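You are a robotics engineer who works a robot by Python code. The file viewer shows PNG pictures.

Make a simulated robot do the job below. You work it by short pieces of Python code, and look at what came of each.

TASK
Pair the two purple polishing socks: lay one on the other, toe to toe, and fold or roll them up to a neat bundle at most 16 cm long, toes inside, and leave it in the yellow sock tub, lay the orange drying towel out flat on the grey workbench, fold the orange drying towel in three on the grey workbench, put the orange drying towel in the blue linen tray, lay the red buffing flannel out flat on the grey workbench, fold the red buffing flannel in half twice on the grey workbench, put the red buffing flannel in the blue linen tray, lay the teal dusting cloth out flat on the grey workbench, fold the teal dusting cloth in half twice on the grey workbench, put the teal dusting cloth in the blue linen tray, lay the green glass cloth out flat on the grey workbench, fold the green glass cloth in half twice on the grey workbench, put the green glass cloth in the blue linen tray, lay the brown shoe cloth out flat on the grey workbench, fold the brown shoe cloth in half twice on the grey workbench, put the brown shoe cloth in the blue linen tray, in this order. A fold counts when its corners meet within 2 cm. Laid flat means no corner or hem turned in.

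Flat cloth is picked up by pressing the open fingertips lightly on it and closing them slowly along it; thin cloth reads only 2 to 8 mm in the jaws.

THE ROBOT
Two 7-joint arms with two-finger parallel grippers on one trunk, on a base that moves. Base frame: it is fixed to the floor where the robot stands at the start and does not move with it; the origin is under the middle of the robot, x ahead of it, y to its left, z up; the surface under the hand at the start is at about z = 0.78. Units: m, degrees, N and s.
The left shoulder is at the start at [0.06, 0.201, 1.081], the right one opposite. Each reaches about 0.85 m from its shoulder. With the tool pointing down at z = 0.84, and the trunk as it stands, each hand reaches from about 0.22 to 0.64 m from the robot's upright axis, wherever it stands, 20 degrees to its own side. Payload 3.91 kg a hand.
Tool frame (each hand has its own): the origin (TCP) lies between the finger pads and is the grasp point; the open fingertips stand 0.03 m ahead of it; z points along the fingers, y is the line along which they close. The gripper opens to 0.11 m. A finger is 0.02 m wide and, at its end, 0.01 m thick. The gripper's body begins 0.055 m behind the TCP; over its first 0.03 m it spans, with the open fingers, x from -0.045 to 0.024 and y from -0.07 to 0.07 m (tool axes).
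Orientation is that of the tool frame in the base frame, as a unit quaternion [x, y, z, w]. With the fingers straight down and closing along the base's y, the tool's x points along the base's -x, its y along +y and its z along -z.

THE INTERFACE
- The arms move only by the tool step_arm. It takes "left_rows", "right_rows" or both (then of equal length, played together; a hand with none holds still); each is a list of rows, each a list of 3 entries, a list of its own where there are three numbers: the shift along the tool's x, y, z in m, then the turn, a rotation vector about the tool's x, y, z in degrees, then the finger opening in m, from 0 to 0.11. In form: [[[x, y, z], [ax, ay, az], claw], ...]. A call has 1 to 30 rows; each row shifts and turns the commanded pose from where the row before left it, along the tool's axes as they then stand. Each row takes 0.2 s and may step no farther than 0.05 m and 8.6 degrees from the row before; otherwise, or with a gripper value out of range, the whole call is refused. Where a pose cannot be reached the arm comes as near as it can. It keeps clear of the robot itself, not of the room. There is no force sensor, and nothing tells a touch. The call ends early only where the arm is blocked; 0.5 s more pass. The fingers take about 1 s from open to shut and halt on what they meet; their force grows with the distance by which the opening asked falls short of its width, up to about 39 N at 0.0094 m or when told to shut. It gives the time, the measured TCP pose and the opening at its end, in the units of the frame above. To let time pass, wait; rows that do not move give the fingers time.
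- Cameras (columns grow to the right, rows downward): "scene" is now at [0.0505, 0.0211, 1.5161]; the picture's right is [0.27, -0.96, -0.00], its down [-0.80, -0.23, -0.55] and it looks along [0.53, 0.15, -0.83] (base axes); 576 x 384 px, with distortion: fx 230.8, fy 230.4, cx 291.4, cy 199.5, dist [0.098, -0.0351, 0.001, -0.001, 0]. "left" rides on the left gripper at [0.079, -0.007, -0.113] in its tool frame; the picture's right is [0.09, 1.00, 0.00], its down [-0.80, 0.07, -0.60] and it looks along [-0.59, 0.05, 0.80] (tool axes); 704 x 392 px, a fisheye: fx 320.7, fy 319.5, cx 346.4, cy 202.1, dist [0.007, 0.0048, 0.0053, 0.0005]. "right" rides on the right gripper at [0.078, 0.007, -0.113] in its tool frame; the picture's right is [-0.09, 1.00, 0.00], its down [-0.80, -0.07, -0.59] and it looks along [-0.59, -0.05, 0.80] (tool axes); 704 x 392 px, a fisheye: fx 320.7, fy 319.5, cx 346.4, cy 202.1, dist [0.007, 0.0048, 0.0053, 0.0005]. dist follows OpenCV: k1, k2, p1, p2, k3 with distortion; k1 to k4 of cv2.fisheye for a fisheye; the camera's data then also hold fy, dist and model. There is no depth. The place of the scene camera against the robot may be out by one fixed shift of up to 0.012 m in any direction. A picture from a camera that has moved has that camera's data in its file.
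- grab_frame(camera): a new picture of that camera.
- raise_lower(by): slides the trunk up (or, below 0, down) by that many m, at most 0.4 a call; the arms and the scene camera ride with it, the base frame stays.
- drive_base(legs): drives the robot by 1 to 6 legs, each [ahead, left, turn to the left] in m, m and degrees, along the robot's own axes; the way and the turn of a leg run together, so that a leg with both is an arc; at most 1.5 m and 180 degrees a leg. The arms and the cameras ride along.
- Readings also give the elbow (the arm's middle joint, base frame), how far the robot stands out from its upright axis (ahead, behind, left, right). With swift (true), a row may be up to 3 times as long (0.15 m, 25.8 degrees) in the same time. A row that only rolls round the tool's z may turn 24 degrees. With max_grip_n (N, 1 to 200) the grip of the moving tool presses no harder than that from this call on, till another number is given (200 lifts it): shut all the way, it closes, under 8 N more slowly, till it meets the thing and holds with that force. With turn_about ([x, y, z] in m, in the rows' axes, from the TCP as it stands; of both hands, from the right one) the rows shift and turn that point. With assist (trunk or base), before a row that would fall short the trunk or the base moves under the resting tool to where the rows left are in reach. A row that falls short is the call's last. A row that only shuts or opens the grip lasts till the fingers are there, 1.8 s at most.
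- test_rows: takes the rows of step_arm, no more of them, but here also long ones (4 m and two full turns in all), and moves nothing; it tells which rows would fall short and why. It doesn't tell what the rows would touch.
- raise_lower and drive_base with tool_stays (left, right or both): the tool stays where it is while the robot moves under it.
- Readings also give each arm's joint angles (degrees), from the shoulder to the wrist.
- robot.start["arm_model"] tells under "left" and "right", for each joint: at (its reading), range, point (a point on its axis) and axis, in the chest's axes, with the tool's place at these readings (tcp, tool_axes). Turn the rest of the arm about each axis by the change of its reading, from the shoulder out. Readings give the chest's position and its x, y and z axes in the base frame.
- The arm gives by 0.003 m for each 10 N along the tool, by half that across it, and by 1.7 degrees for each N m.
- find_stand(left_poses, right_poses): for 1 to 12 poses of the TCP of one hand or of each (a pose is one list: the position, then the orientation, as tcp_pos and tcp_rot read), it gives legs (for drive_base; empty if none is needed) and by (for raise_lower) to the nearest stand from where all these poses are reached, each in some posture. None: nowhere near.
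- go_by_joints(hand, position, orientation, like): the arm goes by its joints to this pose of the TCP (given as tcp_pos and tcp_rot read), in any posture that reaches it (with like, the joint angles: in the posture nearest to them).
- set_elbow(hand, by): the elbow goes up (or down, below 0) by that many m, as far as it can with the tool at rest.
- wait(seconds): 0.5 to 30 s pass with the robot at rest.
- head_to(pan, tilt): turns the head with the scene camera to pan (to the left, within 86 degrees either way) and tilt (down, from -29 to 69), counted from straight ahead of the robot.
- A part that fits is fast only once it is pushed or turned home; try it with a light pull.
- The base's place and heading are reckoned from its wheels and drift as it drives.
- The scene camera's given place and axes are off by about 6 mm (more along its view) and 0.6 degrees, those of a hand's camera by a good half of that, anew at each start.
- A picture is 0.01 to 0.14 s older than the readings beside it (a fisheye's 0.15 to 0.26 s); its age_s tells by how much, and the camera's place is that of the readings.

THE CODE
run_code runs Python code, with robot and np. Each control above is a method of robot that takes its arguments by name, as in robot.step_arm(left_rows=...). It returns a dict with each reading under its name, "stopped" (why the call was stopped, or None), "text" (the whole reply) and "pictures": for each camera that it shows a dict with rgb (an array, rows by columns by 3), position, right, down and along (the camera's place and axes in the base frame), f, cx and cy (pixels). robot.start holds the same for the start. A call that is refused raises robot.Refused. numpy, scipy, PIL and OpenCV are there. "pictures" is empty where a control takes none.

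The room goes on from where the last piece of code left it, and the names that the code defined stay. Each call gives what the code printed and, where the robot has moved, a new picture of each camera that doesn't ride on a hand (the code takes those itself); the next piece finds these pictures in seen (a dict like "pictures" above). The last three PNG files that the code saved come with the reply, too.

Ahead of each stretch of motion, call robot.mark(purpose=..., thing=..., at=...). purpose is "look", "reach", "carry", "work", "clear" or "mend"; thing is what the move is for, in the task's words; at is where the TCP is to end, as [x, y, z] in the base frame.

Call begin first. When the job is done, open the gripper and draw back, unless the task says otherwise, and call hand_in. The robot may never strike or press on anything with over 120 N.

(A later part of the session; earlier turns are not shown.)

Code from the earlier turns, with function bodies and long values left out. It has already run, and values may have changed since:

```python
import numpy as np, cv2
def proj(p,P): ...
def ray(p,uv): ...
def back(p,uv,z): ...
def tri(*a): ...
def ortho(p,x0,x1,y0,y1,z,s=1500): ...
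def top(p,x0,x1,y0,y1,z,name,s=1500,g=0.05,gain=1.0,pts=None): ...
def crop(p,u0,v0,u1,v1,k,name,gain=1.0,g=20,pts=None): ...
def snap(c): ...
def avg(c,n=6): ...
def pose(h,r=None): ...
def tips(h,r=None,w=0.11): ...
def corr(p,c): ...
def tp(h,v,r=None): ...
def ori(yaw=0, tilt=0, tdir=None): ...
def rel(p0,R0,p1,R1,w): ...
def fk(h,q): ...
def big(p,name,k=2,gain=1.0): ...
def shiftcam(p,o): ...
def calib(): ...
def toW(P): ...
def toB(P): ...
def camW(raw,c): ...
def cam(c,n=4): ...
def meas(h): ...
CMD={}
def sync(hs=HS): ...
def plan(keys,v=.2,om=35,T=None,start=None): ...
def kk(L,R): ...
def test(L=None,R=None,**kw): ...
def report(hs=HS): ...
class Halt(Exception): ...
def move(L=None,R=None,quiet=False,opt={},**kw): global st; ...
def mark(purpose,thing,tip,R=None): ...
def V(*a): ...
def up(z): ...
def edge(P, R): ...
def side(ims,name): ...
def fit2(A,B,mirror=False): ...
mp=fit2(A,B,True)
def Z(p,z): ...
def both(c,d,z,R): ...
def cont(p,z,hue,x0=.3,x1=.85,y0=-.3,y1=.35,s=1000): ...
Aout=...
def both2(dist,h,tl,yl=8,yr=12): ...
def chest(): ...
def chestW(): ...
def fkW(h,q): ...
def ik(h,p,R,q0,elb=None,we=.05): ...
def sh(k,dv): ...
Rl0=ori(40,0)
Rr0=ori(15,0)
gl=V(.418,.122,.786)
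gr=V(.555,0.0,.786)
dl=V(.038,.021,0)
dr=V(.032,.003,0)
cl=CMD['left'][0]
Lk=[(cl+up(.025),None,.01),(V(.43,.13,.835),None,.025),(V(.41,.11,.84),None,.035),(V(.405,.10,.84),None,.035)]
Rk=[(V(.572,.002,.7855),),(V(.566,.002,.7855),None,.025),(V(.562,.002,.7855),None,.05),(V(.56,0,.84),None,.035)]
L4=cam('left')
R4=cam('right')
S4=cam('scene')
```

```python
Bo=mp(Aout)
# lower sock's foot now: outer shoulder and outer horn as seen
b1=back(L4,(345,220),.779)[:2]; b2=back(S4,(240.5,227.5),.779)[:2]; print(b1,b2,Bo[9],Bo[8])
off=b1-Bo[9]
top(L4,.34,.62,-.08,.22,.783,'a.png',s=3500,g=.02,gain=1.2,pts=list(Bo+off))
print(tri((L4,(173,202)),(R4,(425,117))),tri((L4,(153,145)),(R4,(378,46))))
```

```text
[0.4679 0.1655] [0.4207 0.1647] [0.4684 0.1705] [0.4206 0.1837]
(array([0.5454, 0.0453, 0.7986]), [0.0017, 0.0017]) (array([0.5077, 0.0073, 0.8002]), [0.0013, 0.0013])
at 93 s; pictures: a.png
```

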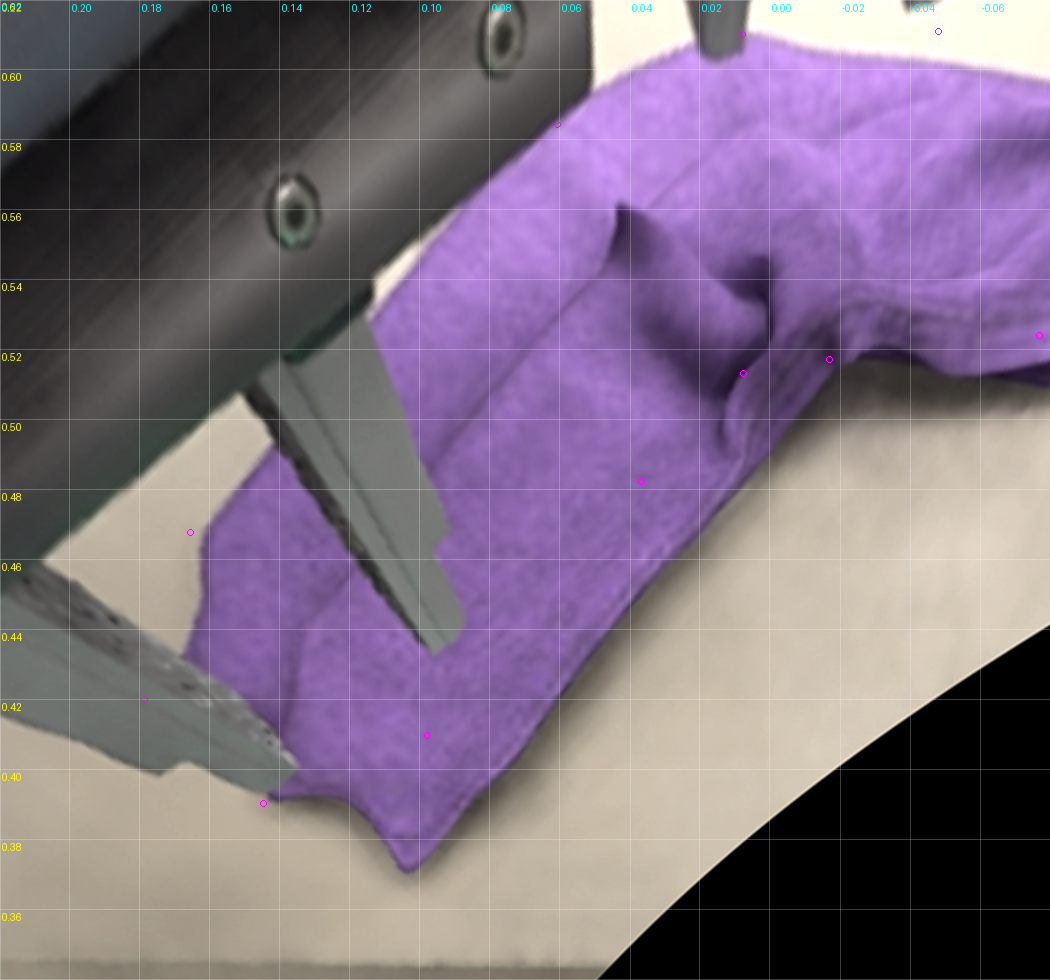

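```python
gl=V(.389,.099,.7795);gr=V(.533,.031,.7915)
Lk=[(gl+up(.02),ori(12),.032),(gl,)];Rk=[(gr+up(.025),ori(42),.034),(gr,)]
if test(Lk,Rk):
    mark('mend','purple polishing sock',gl)
    move(Lk,Rk,v=[.15,.05])
    move([(None,None,0.0),(None,)],[(None,None,0.0),(None,)],T=[1.0,.2])
    L4=cam('left');R4=cam('right')
    side([crop(L4,150,0,550,250,2.2,None,g=0,gain=1.3),crop(R4,150,0,550,250,2.2,None,g=0,gain=1.3)],'a.png')
```

```text
test 7 every row is in reach
t 94.9 rows 8
left tip [0.389  0.0988 0.7815] err mm [ 0.  -0.2  2. ] deg 0.6 w 0.0325 q [13.7, 57.8, 32.0, 116.4, 101.0, -47.5, -88.5] elb [0.34 0.33 1.23]
right tip [0.5329 0.0322 0.7907] err mm [-0.1  1.2 -0.8] deg 0.2 w 0.0344 q [-26.3, 70.1, -5.1, 72.2, -18.5, 47.8, -4.1] elb [ 0.35 -0.11  1.24]
t 121.5 rows 8
left tip [0.389  0.099  0.7818] err mm [-0.   0.   2.3] deg 0.5 w 0.0067 q [13.8, 57.9, 32.2, 116.0, 101.7, -47.7, -89.0] elb [0.34 0.33 1.23]
right tip [0.5311 0.033  0.7891] err mm [-1.9  2.  -2.4] deg 0.5 w 0.0035 q [-26.6, 70.1, -5.3, 72.3, -18.6, 47.6, -3.8] elb [ 0.35 -0.1   1.24]
at 122 s; pictures: scene, a.png
```

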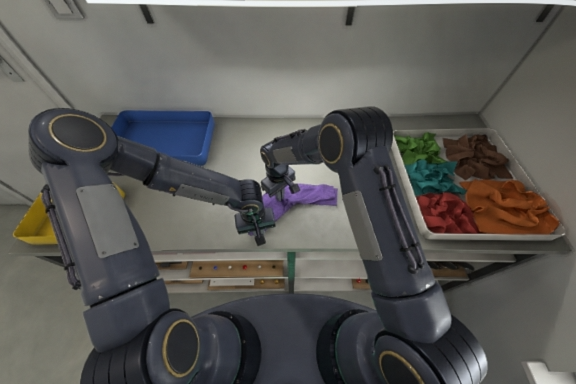

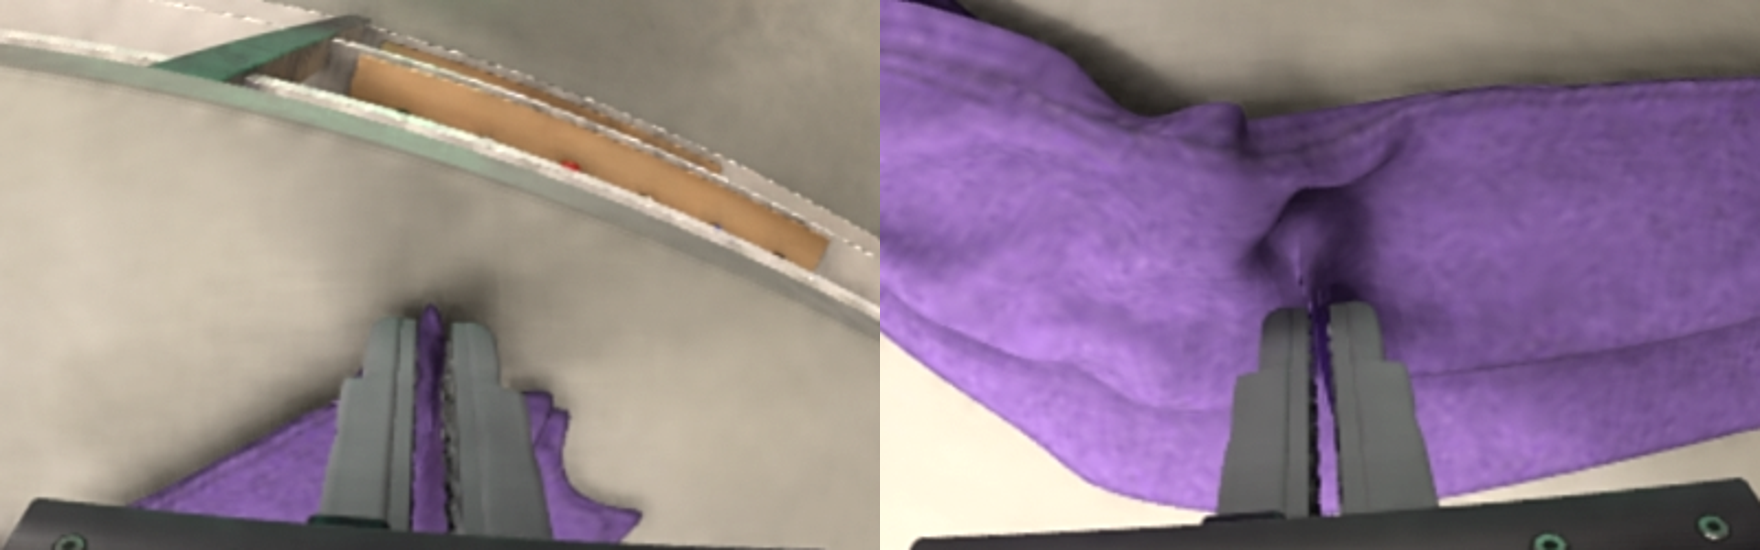

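```python
dl=V(.024,.036,0);dr=V(.022,.010,0)
mark('mend','purple polishing sock',gl+dl)
move([(gl+dl*.15+up(.03),),(gl+dl*.9+up(.03),),(gl+dl+up(.0075),)],[(gr+dr*.15+up(.015),),(gr+dr*.9+up(.015),),(gr+dr+up(-.002),)],v=.06)
L4=cam('left');R4=cam('right');S4=cam('scene')
top(S4,.35,.7,-.25,.25,.787,'a.png',s=2600,pts=list(mp(Aout)));big(L4,'b.png',gain=1.2);big(R4,'c.png',gain=1.3)
```

```text
t 123.8 rows 9
left tip [0.4138 0.1348 0.7882] err mm [ 0.8 -0.2  1.2] deg 0.1 w 0.003 q [19.1, 55.4, 32.8, 113.1, 105.2, -48.8, -99.0] elb [0.32 0.35 1.23]
right tip [0.5542 0.0419 0.7898] err mm [-0.8  0.9  0.3] deg 0.4 w 0.0035 q [-25.7, 73.4, -4.6, 64.7, -18.1, 51.7, -5.3] elb [ 0.35 -0.1   1.22]
at 124 s; pictures: scene, a.png, b.png, c.png
```

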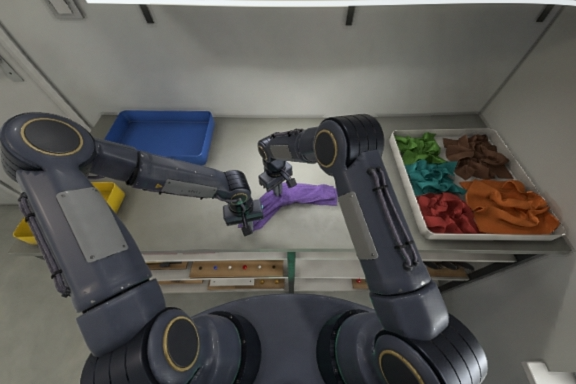

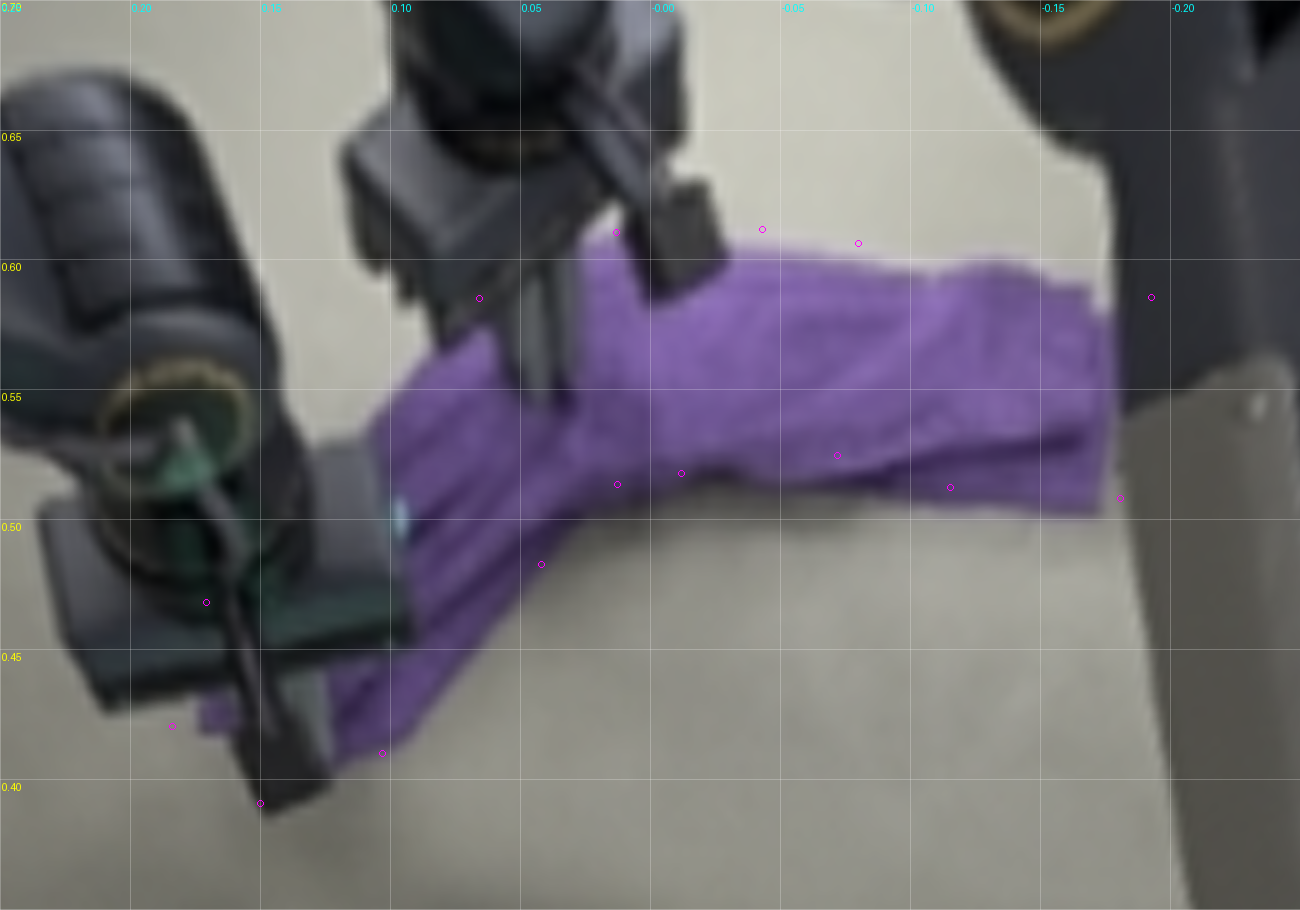

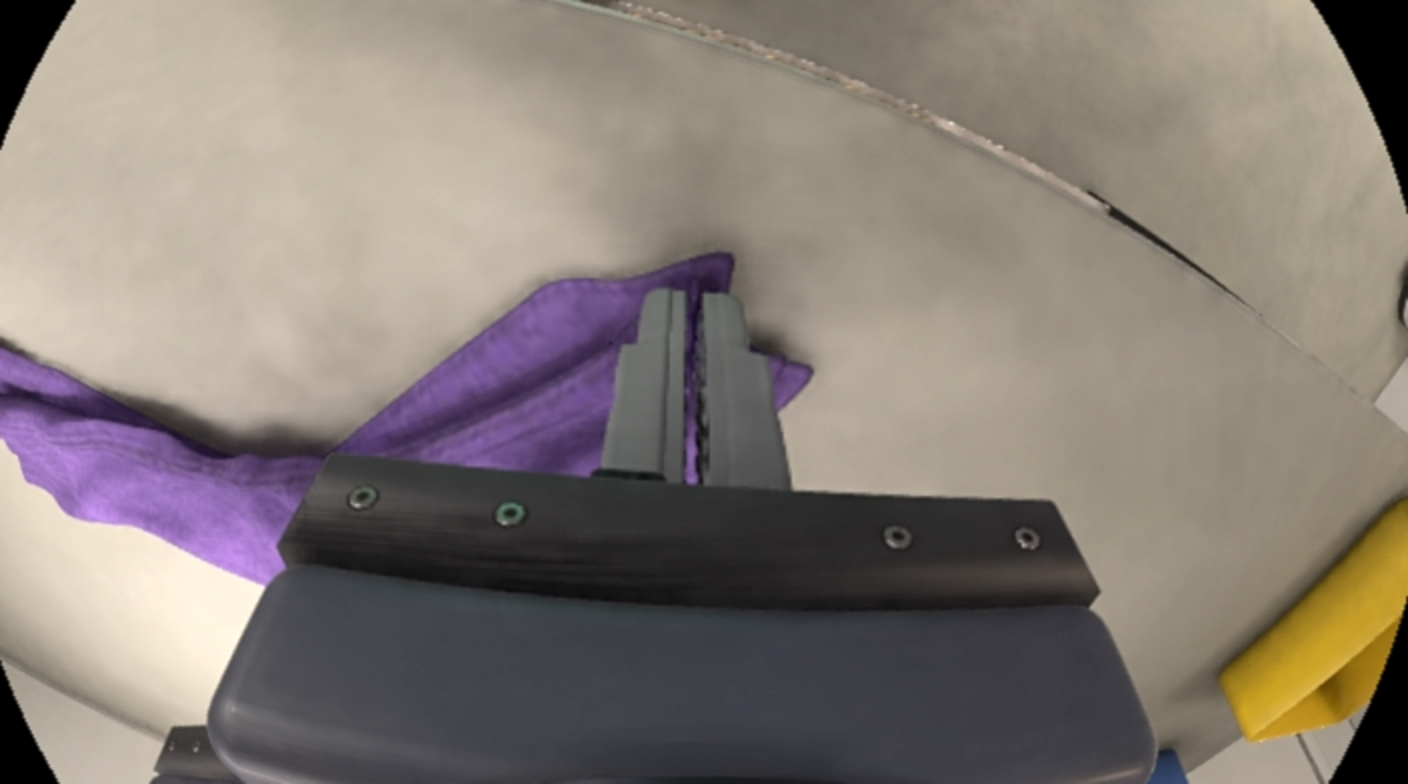

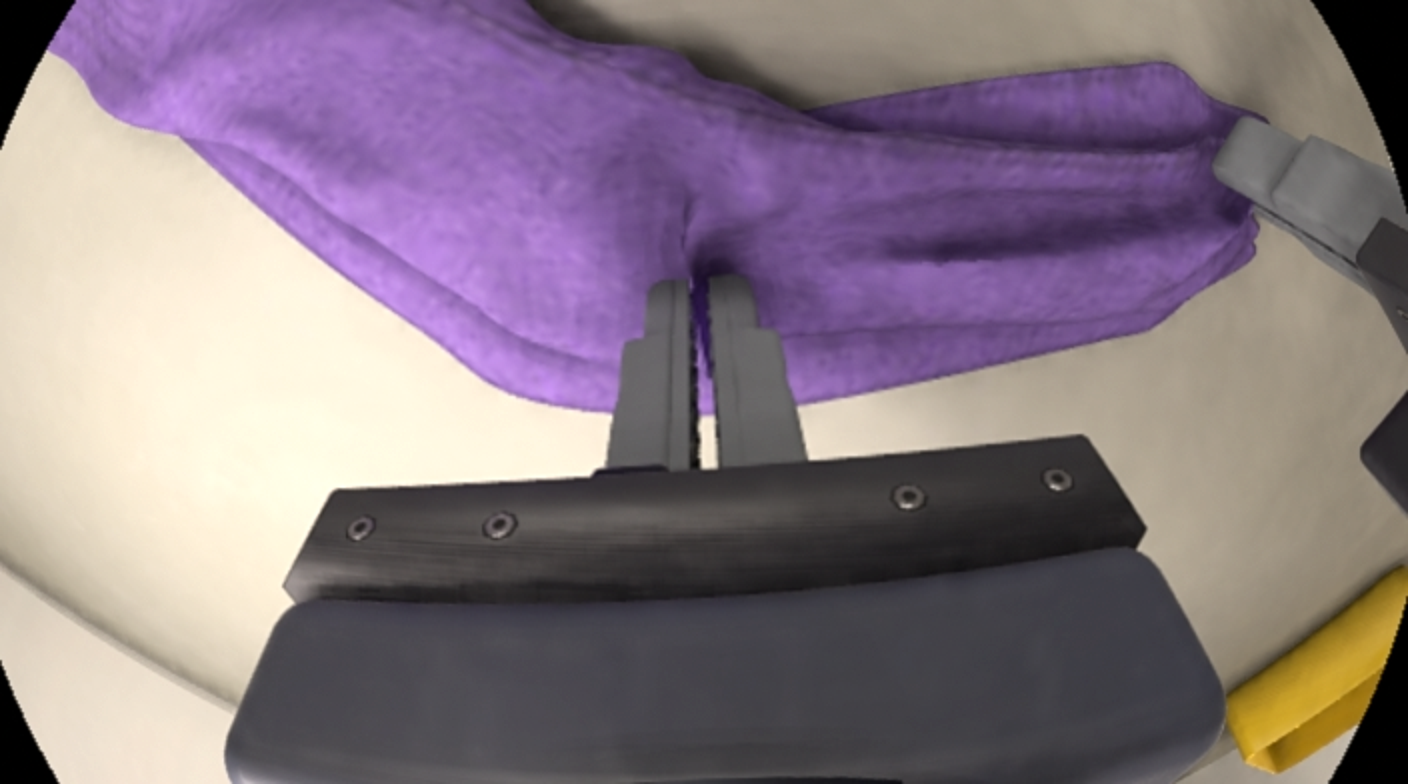

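```python
cl=CMD['left'][0];cr=CMD['right'][0]
Lk=[(cl+up(-.001),None,.03),(cl+up(.03),None,.04),(V(.42,.155,.86),ori(47),.05)]
Rk=[(cr+up(-.002),None,.034),(cr+up(.04),None,.04),(V(.53,-.26,.92),ori(0),.05)]
mark('clear','purple polishing socks',Lk[-1][0])
move(Lk,Rk,v=.2,T=[.6,0,0])
L4=cam('left');R4=cam('right');S4=cam('scene')
top(S4,.35,.7,-.25,.25,.787,'a.png',s=2600,pts=list(mp(Aout)));big(L4,'b.png',gain=1.2);top(R4,.35,.7,-.25,.25,.787,'c.png',s=2600,gain=1.2)
```

```text
t 137.9 rows 14
left tip [0.4194 0.1581 0.8602] err mm [-0.6  3.1  0.2] deg 0.4 w 0.05 q [20.1, 42.6, 35.3, 113.6, 120.1, -51.7, -77.2] elb [0.28 0.36 1.29]
right tip [ 0.5311 -0.2598  0.9207] err mm [1.1 0.2 0.7] deg 0.3 w 0.0499 q [-7.7, 39.1, -16.6, 86.2, -12.1, 54.5, 1.8] elb [ 0.28 -0.26  1.34]
at 138 s; pictures: scene, a.png, b.png, c.png
```

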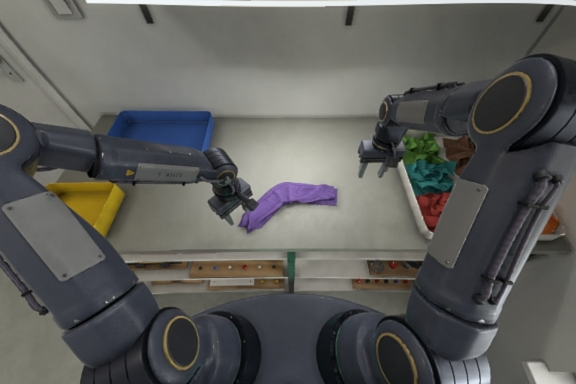

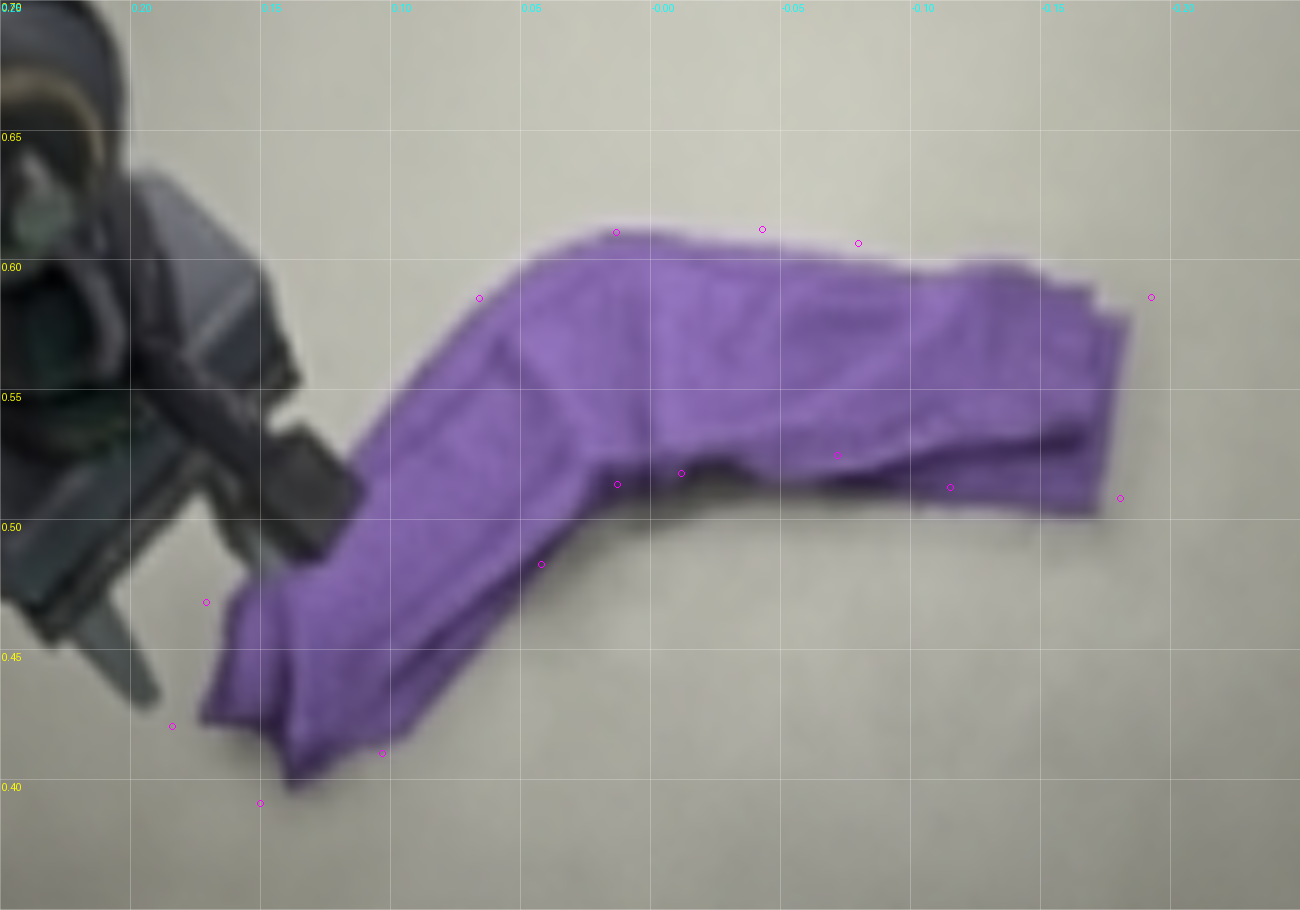

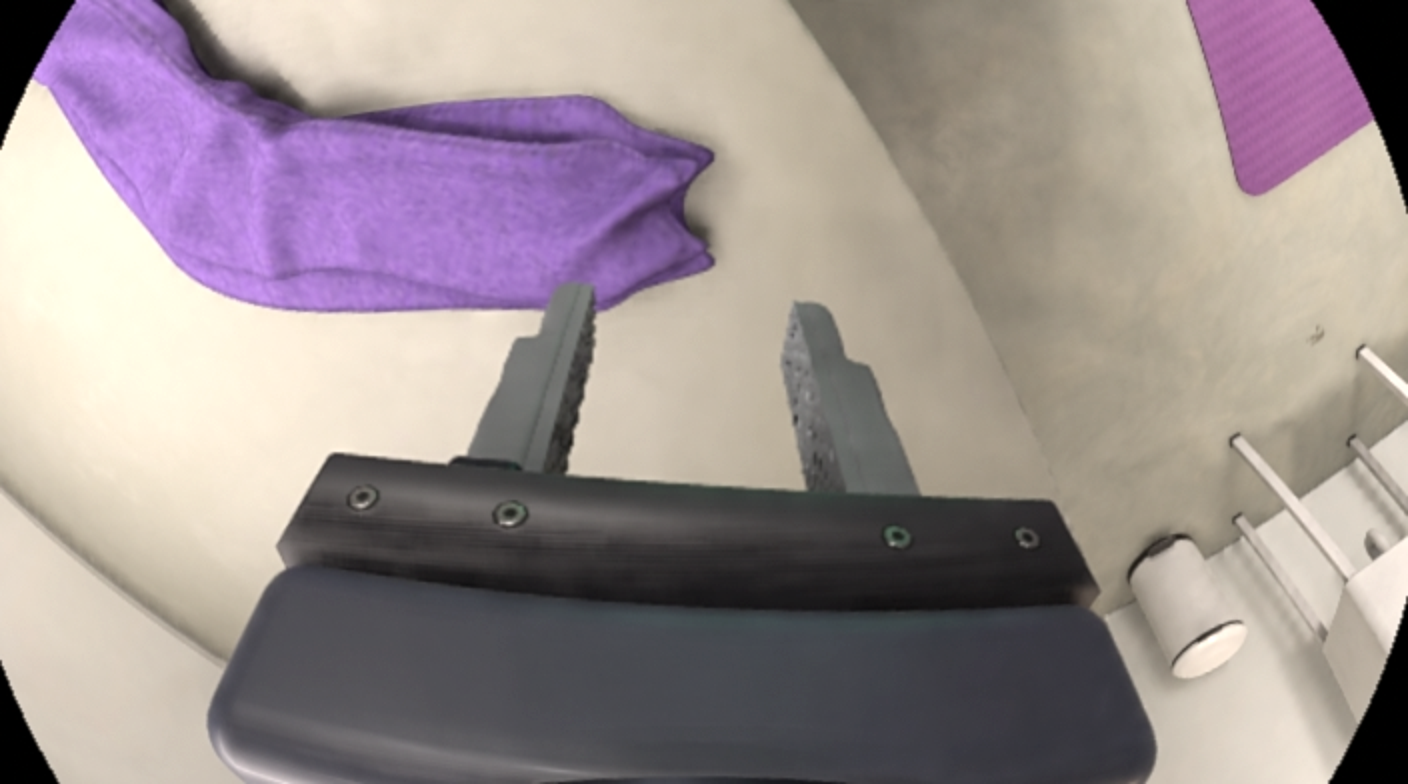

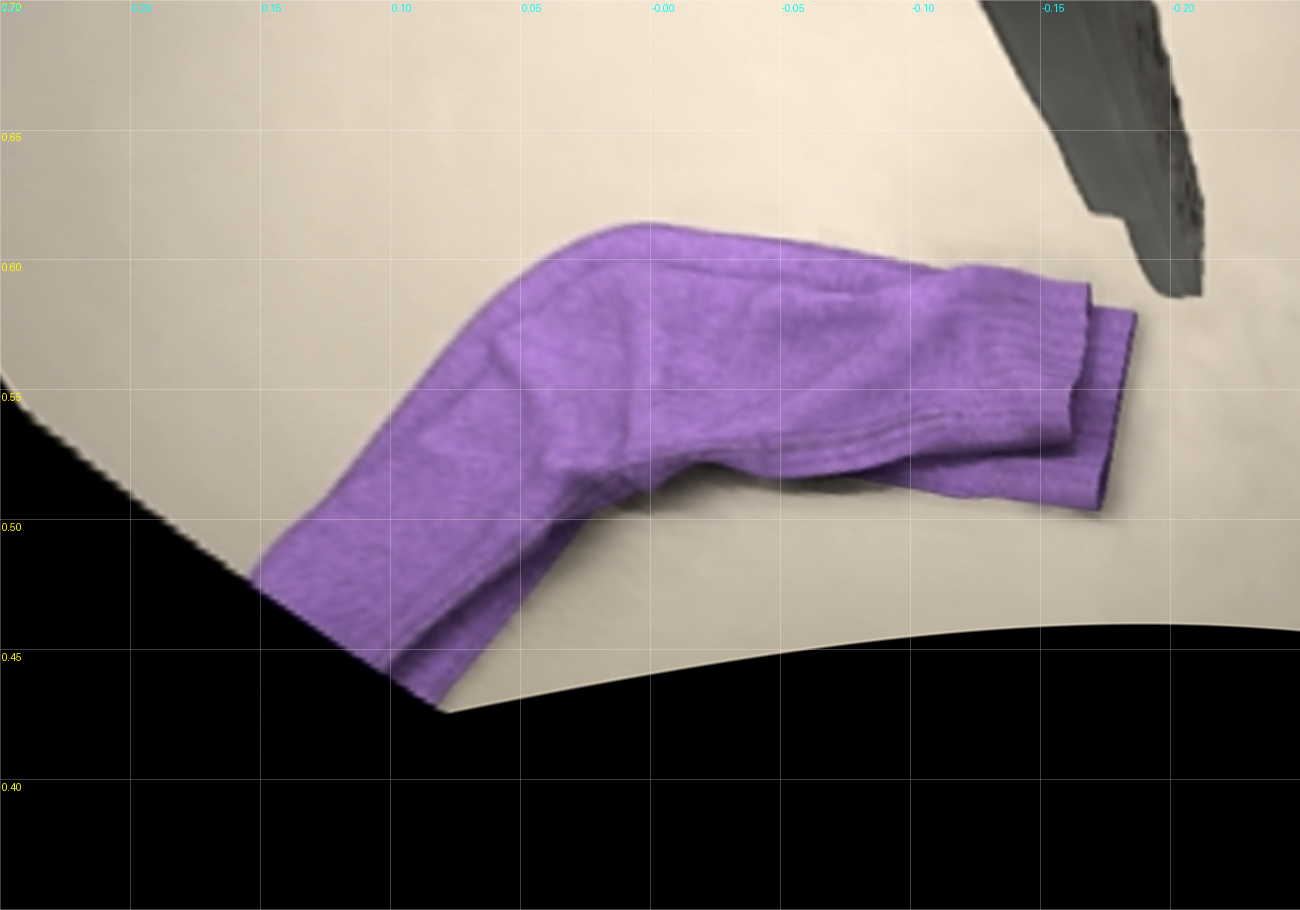

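```python
def pinch(L=None,R=None,T=1.0):
    # L,R: unit vector (xy) toward which the hand shifts while closing (that finger stays put), or 0 for a centred pinch
    K={}
    for h,d in(('left',L),('right',R)):
        if d is None: continue
        p,Rr,w=CMD[h]
        K[h]=[(p+(Z(d,0)*(w-.006)/2 if np.ndim(d) else 0),Rr,0.0)]
    move(K.get('left'),K.get('right'),T=[T if any(np.ndim(d) for d in(L,R)) else .3])
ax=V(-.73,.68)
gl=V(.44,.131,.782)
mark('reach','purple polishing socks',gl)
move([(gl+up(.02),None,.042),(gl,)],v=[.15,.04])
pinch(L=-ax)
L4=cam('left');big(L4,'a.png',gain=1.2)
```

```text
t 139.4 rows 6
left tip [0.4387 0.1323 0.7839] err mm [-1.3  1.3  1.9] deg 0.3 w 0.042 q [15.2, 56.1, 28.2, 107.4, 110.8, -46.8, -70.4] elb [0.33 0.34 1.23]
t 141.0 rows 7
left tip [0.4517 0.1175 0.784 ] err mm [-1.5 -1.2  2. ] deg 0.4 w 0.005 q [13.6, 57.8, 28.8, 104.2, 111.7, -48.1, -70.8] elb [0.34 0.33 1.23]
at 141 s; pictures: scene, a.png
```

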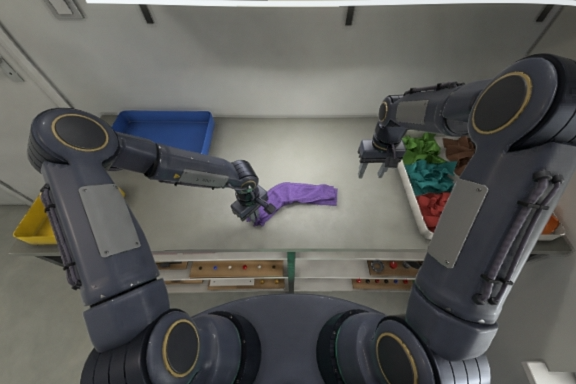

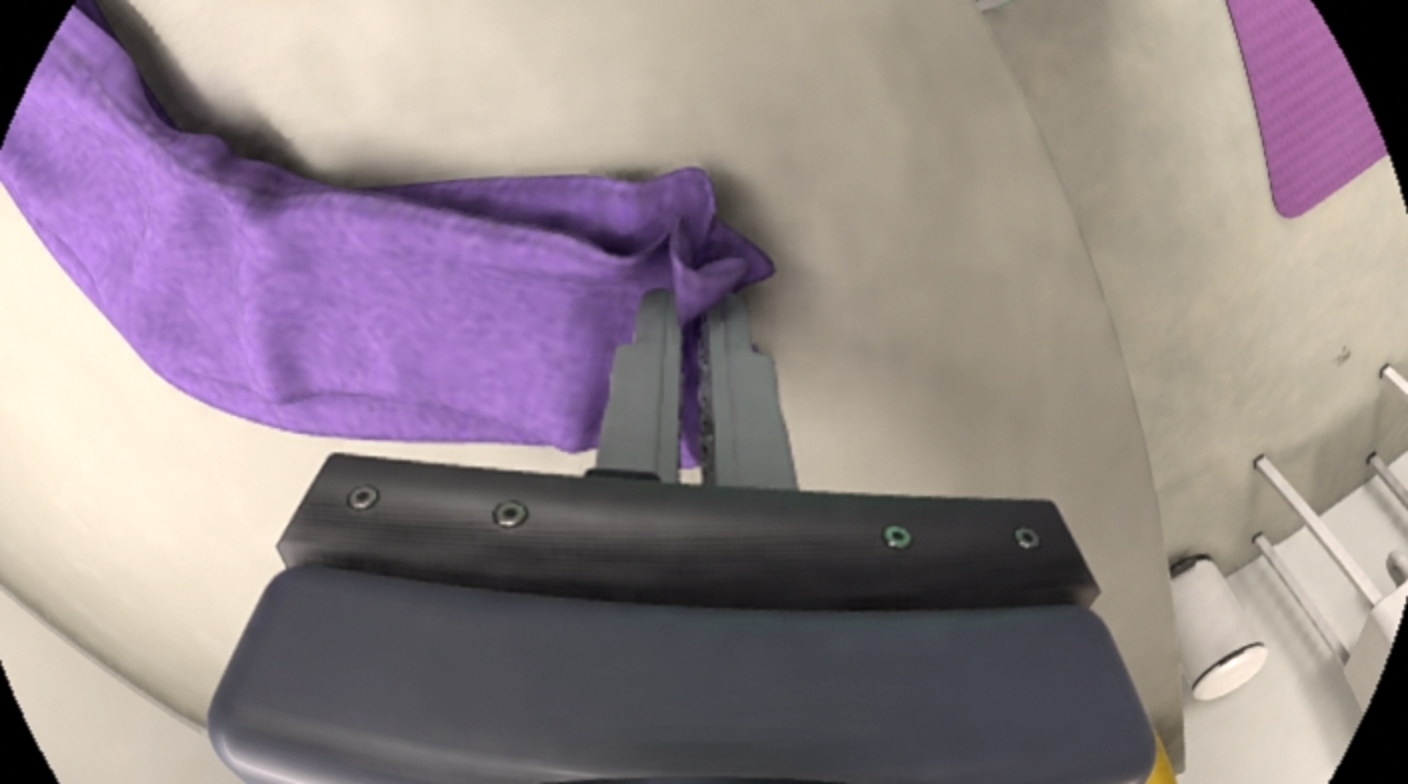

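```python
Lk=[(V(.468,.104,.835),ori(44)),(V(.51,.066,.888),ori(33)),(V(.55,.01,.90),ori(15)),(V(.556,-.052,.865),ori(2)),(V(.552,-.092,.806),ori(-4))]
Rk=[(V(.52,-.28,.93),),(V(.50,-.31,.95),)]
if test(Lk,Rk):
    mark('work','purple polishing socks',Lk[-1][0])
    move(Lk,Rk,v=.1)
    L4=cam('left');R4=cam('right');S4=cam('scene')
    top(S4,.35,.7,-.25,.25,.79,'a.png',s=2600);big(L4,'b.png',gain=1.2);big(R4,'c.png',gain=1.2)
```

```text
test 11 every row is in reach
t 145.8 rows 19
left tip [ 0.5508 -0.092   0.808 ] err mm [-1.2 -0.   2. ] deg 0.3 w 0.0046 q [-10.1, 82.7, 40.7, 58.3, 114.9, -71.5, -125.3] elb [0.39 0.16 1.14]
right tip [ 0.4987 -0.3085  0.9507] err mm [-1.3  1.5  0.7] deg 0.2 w 0.0499 q [-4.2, 30.9, -17.7, 90.3, -13.1, 56.7, -3.8] elb [ 0.24 -0.29  1.36]
at 146 s; pictures: scene, a.png, b.png, c.png
```

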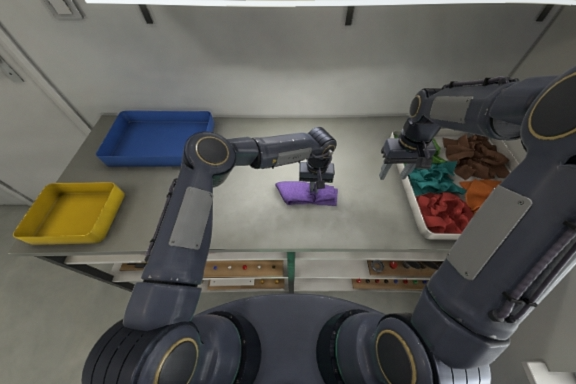

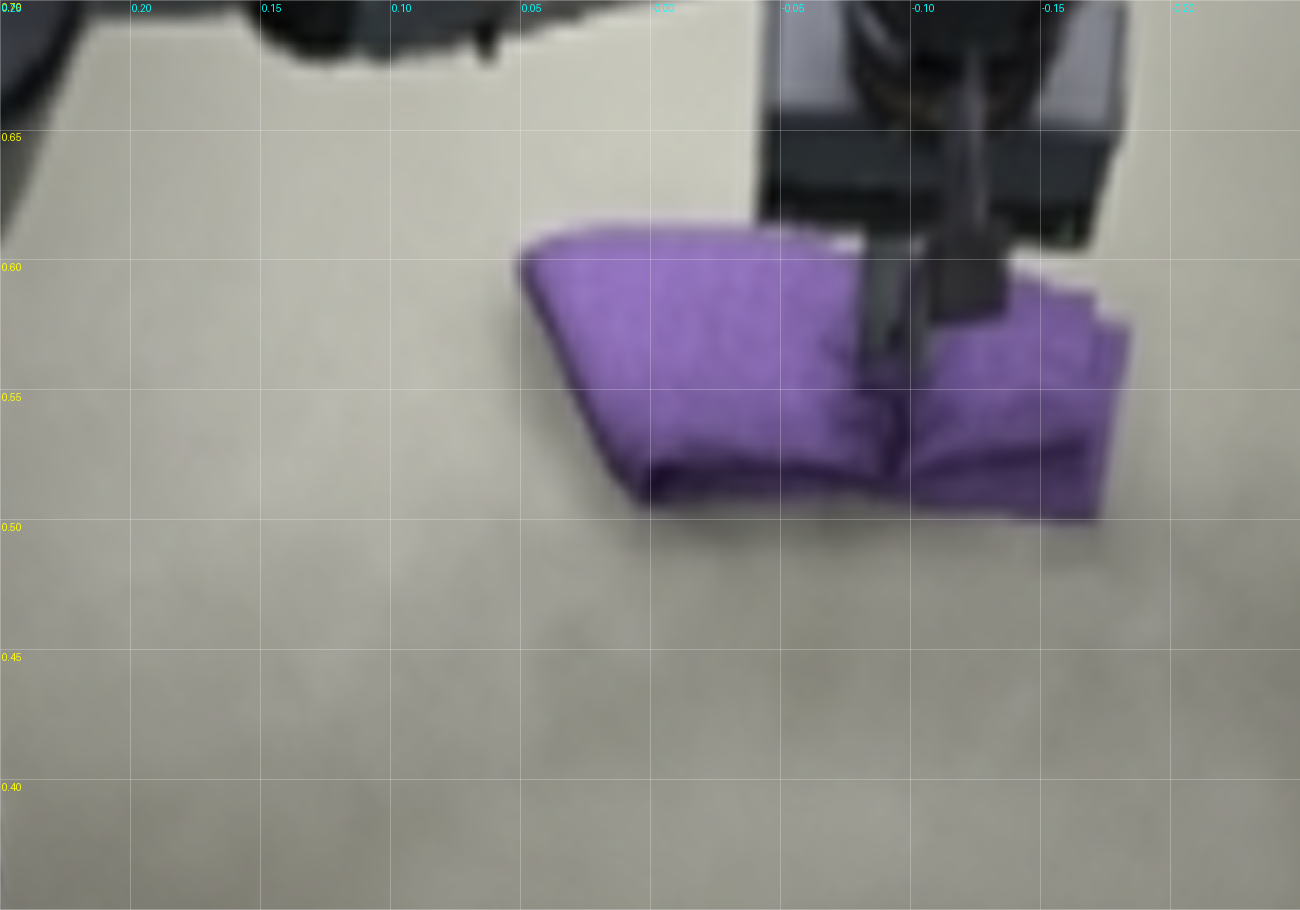

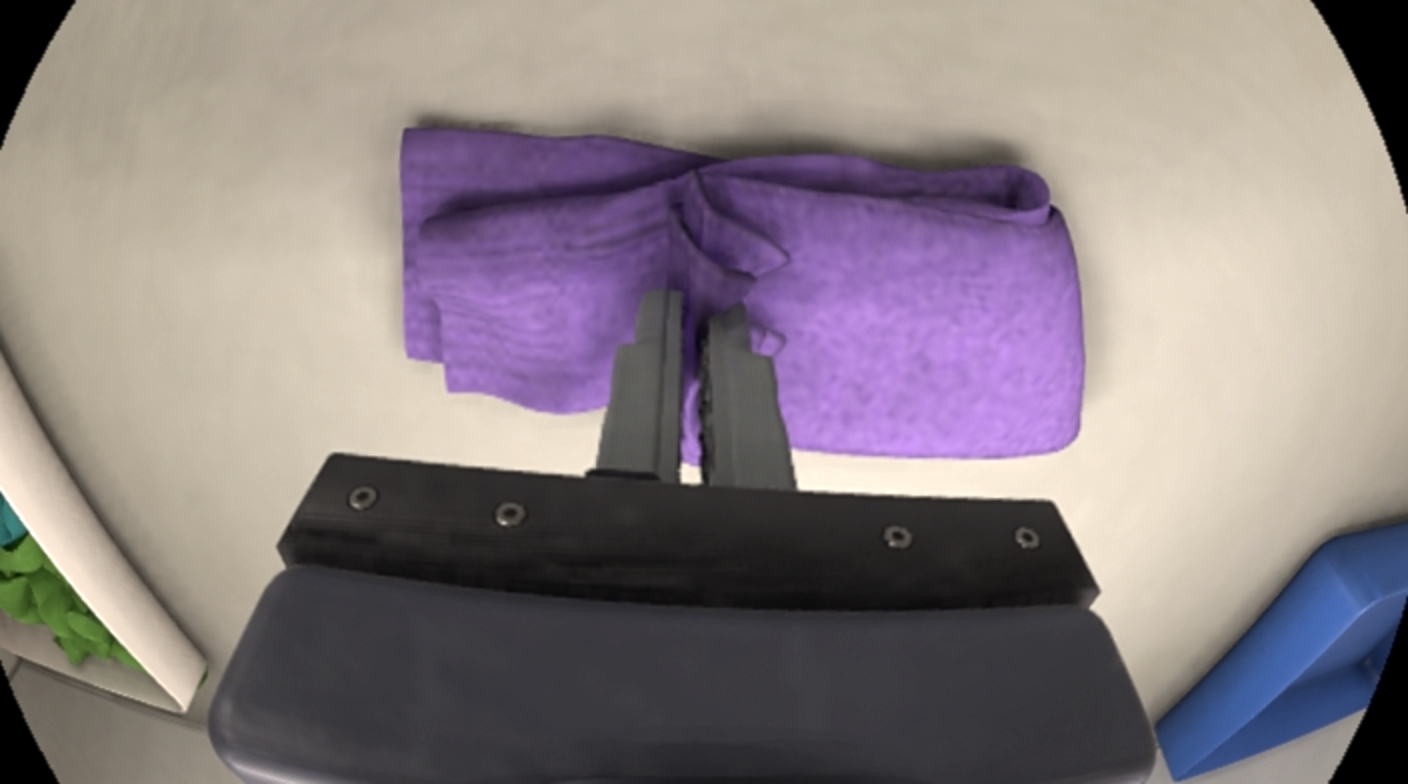

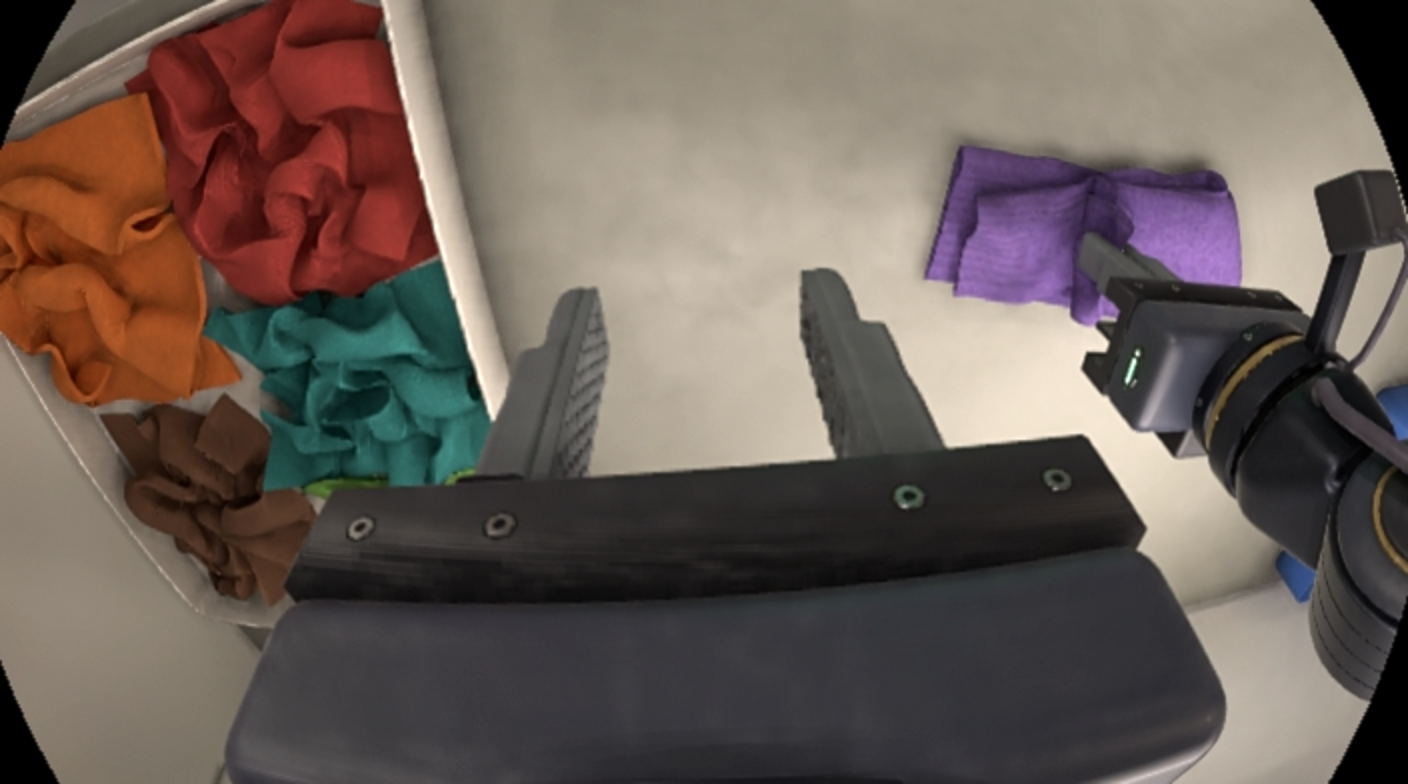

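```python
ZT=0.779
def lowpad(P,R,w):
    # tip centre such that the lower finger's pad edge is above P and its lowest edge is at P's height
    y=R.apply([0,1,0]); s=-np.sign(y[2]); return np.array(P,float)+up(.01*abs(y[2]))-s*y*w/2
cl=CMD['left'][0]
Rr0=ori(27,35,-63); o=V(-.454,.891)
P0=Z(V(.556,.027)+o*.008,ZT)
Lk=[(cl+V(0,-.012,0),None,.03),(cl+V(0,-.012,.05),None,.05),(V(.50,.12,.92),ori(10),.08),(V(.45,.36,.95),ori(20),.11),(None,)]
Rk=[None,(V(.51,-.30,.95),),(V(.53,-.22,.94),ori(8,10,-63)),(V(.55,-.08,.90),ori(20,25,-63)),(lowpad(P0+up(.03),Rr0,.06),Rr0,.06)]
if test(Lk,Rk+[(lowpad(P0,Rr0,.06),)]):
    mark('reach','purple polishing socks',Rk[-1][0],Rr0)
    move(Lk,Rk,v=.22,T=[.5,0,0,0,0])
    L4=cam('left');R4=cam('right');S4=cam('scene')
    top(S4,.35,.7,-.25,.25,.79,'a.png',s=2600);big(L4,'b.png',gain=1.2);big(R4,'c.png',gain=1.2)
```

```text
test 21 every row is in reach
t 151.4 rows 22
left tip [0.4504 0.3612 0.9499] err mm [ 0.4  1.2 -0.1] deg 0.5 w 0.1086 q [53.5, 30.9, 51.2, 97.5, 132.2, -67.7, -145.7] elb [0.17 0.43 1.3 ]
right tip [0.5653 0.0158 0.8321] err mm [1.8 3.6 0.2] deg 0.2 w 0.0602 q [-44.7, 79.2, -20.7, 62.8, -33.6, 63.2, 29.2] elb [ 0.3  -0.    1.22]
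at 151 s; pictures: scene, a.png, b.png, c.png
```

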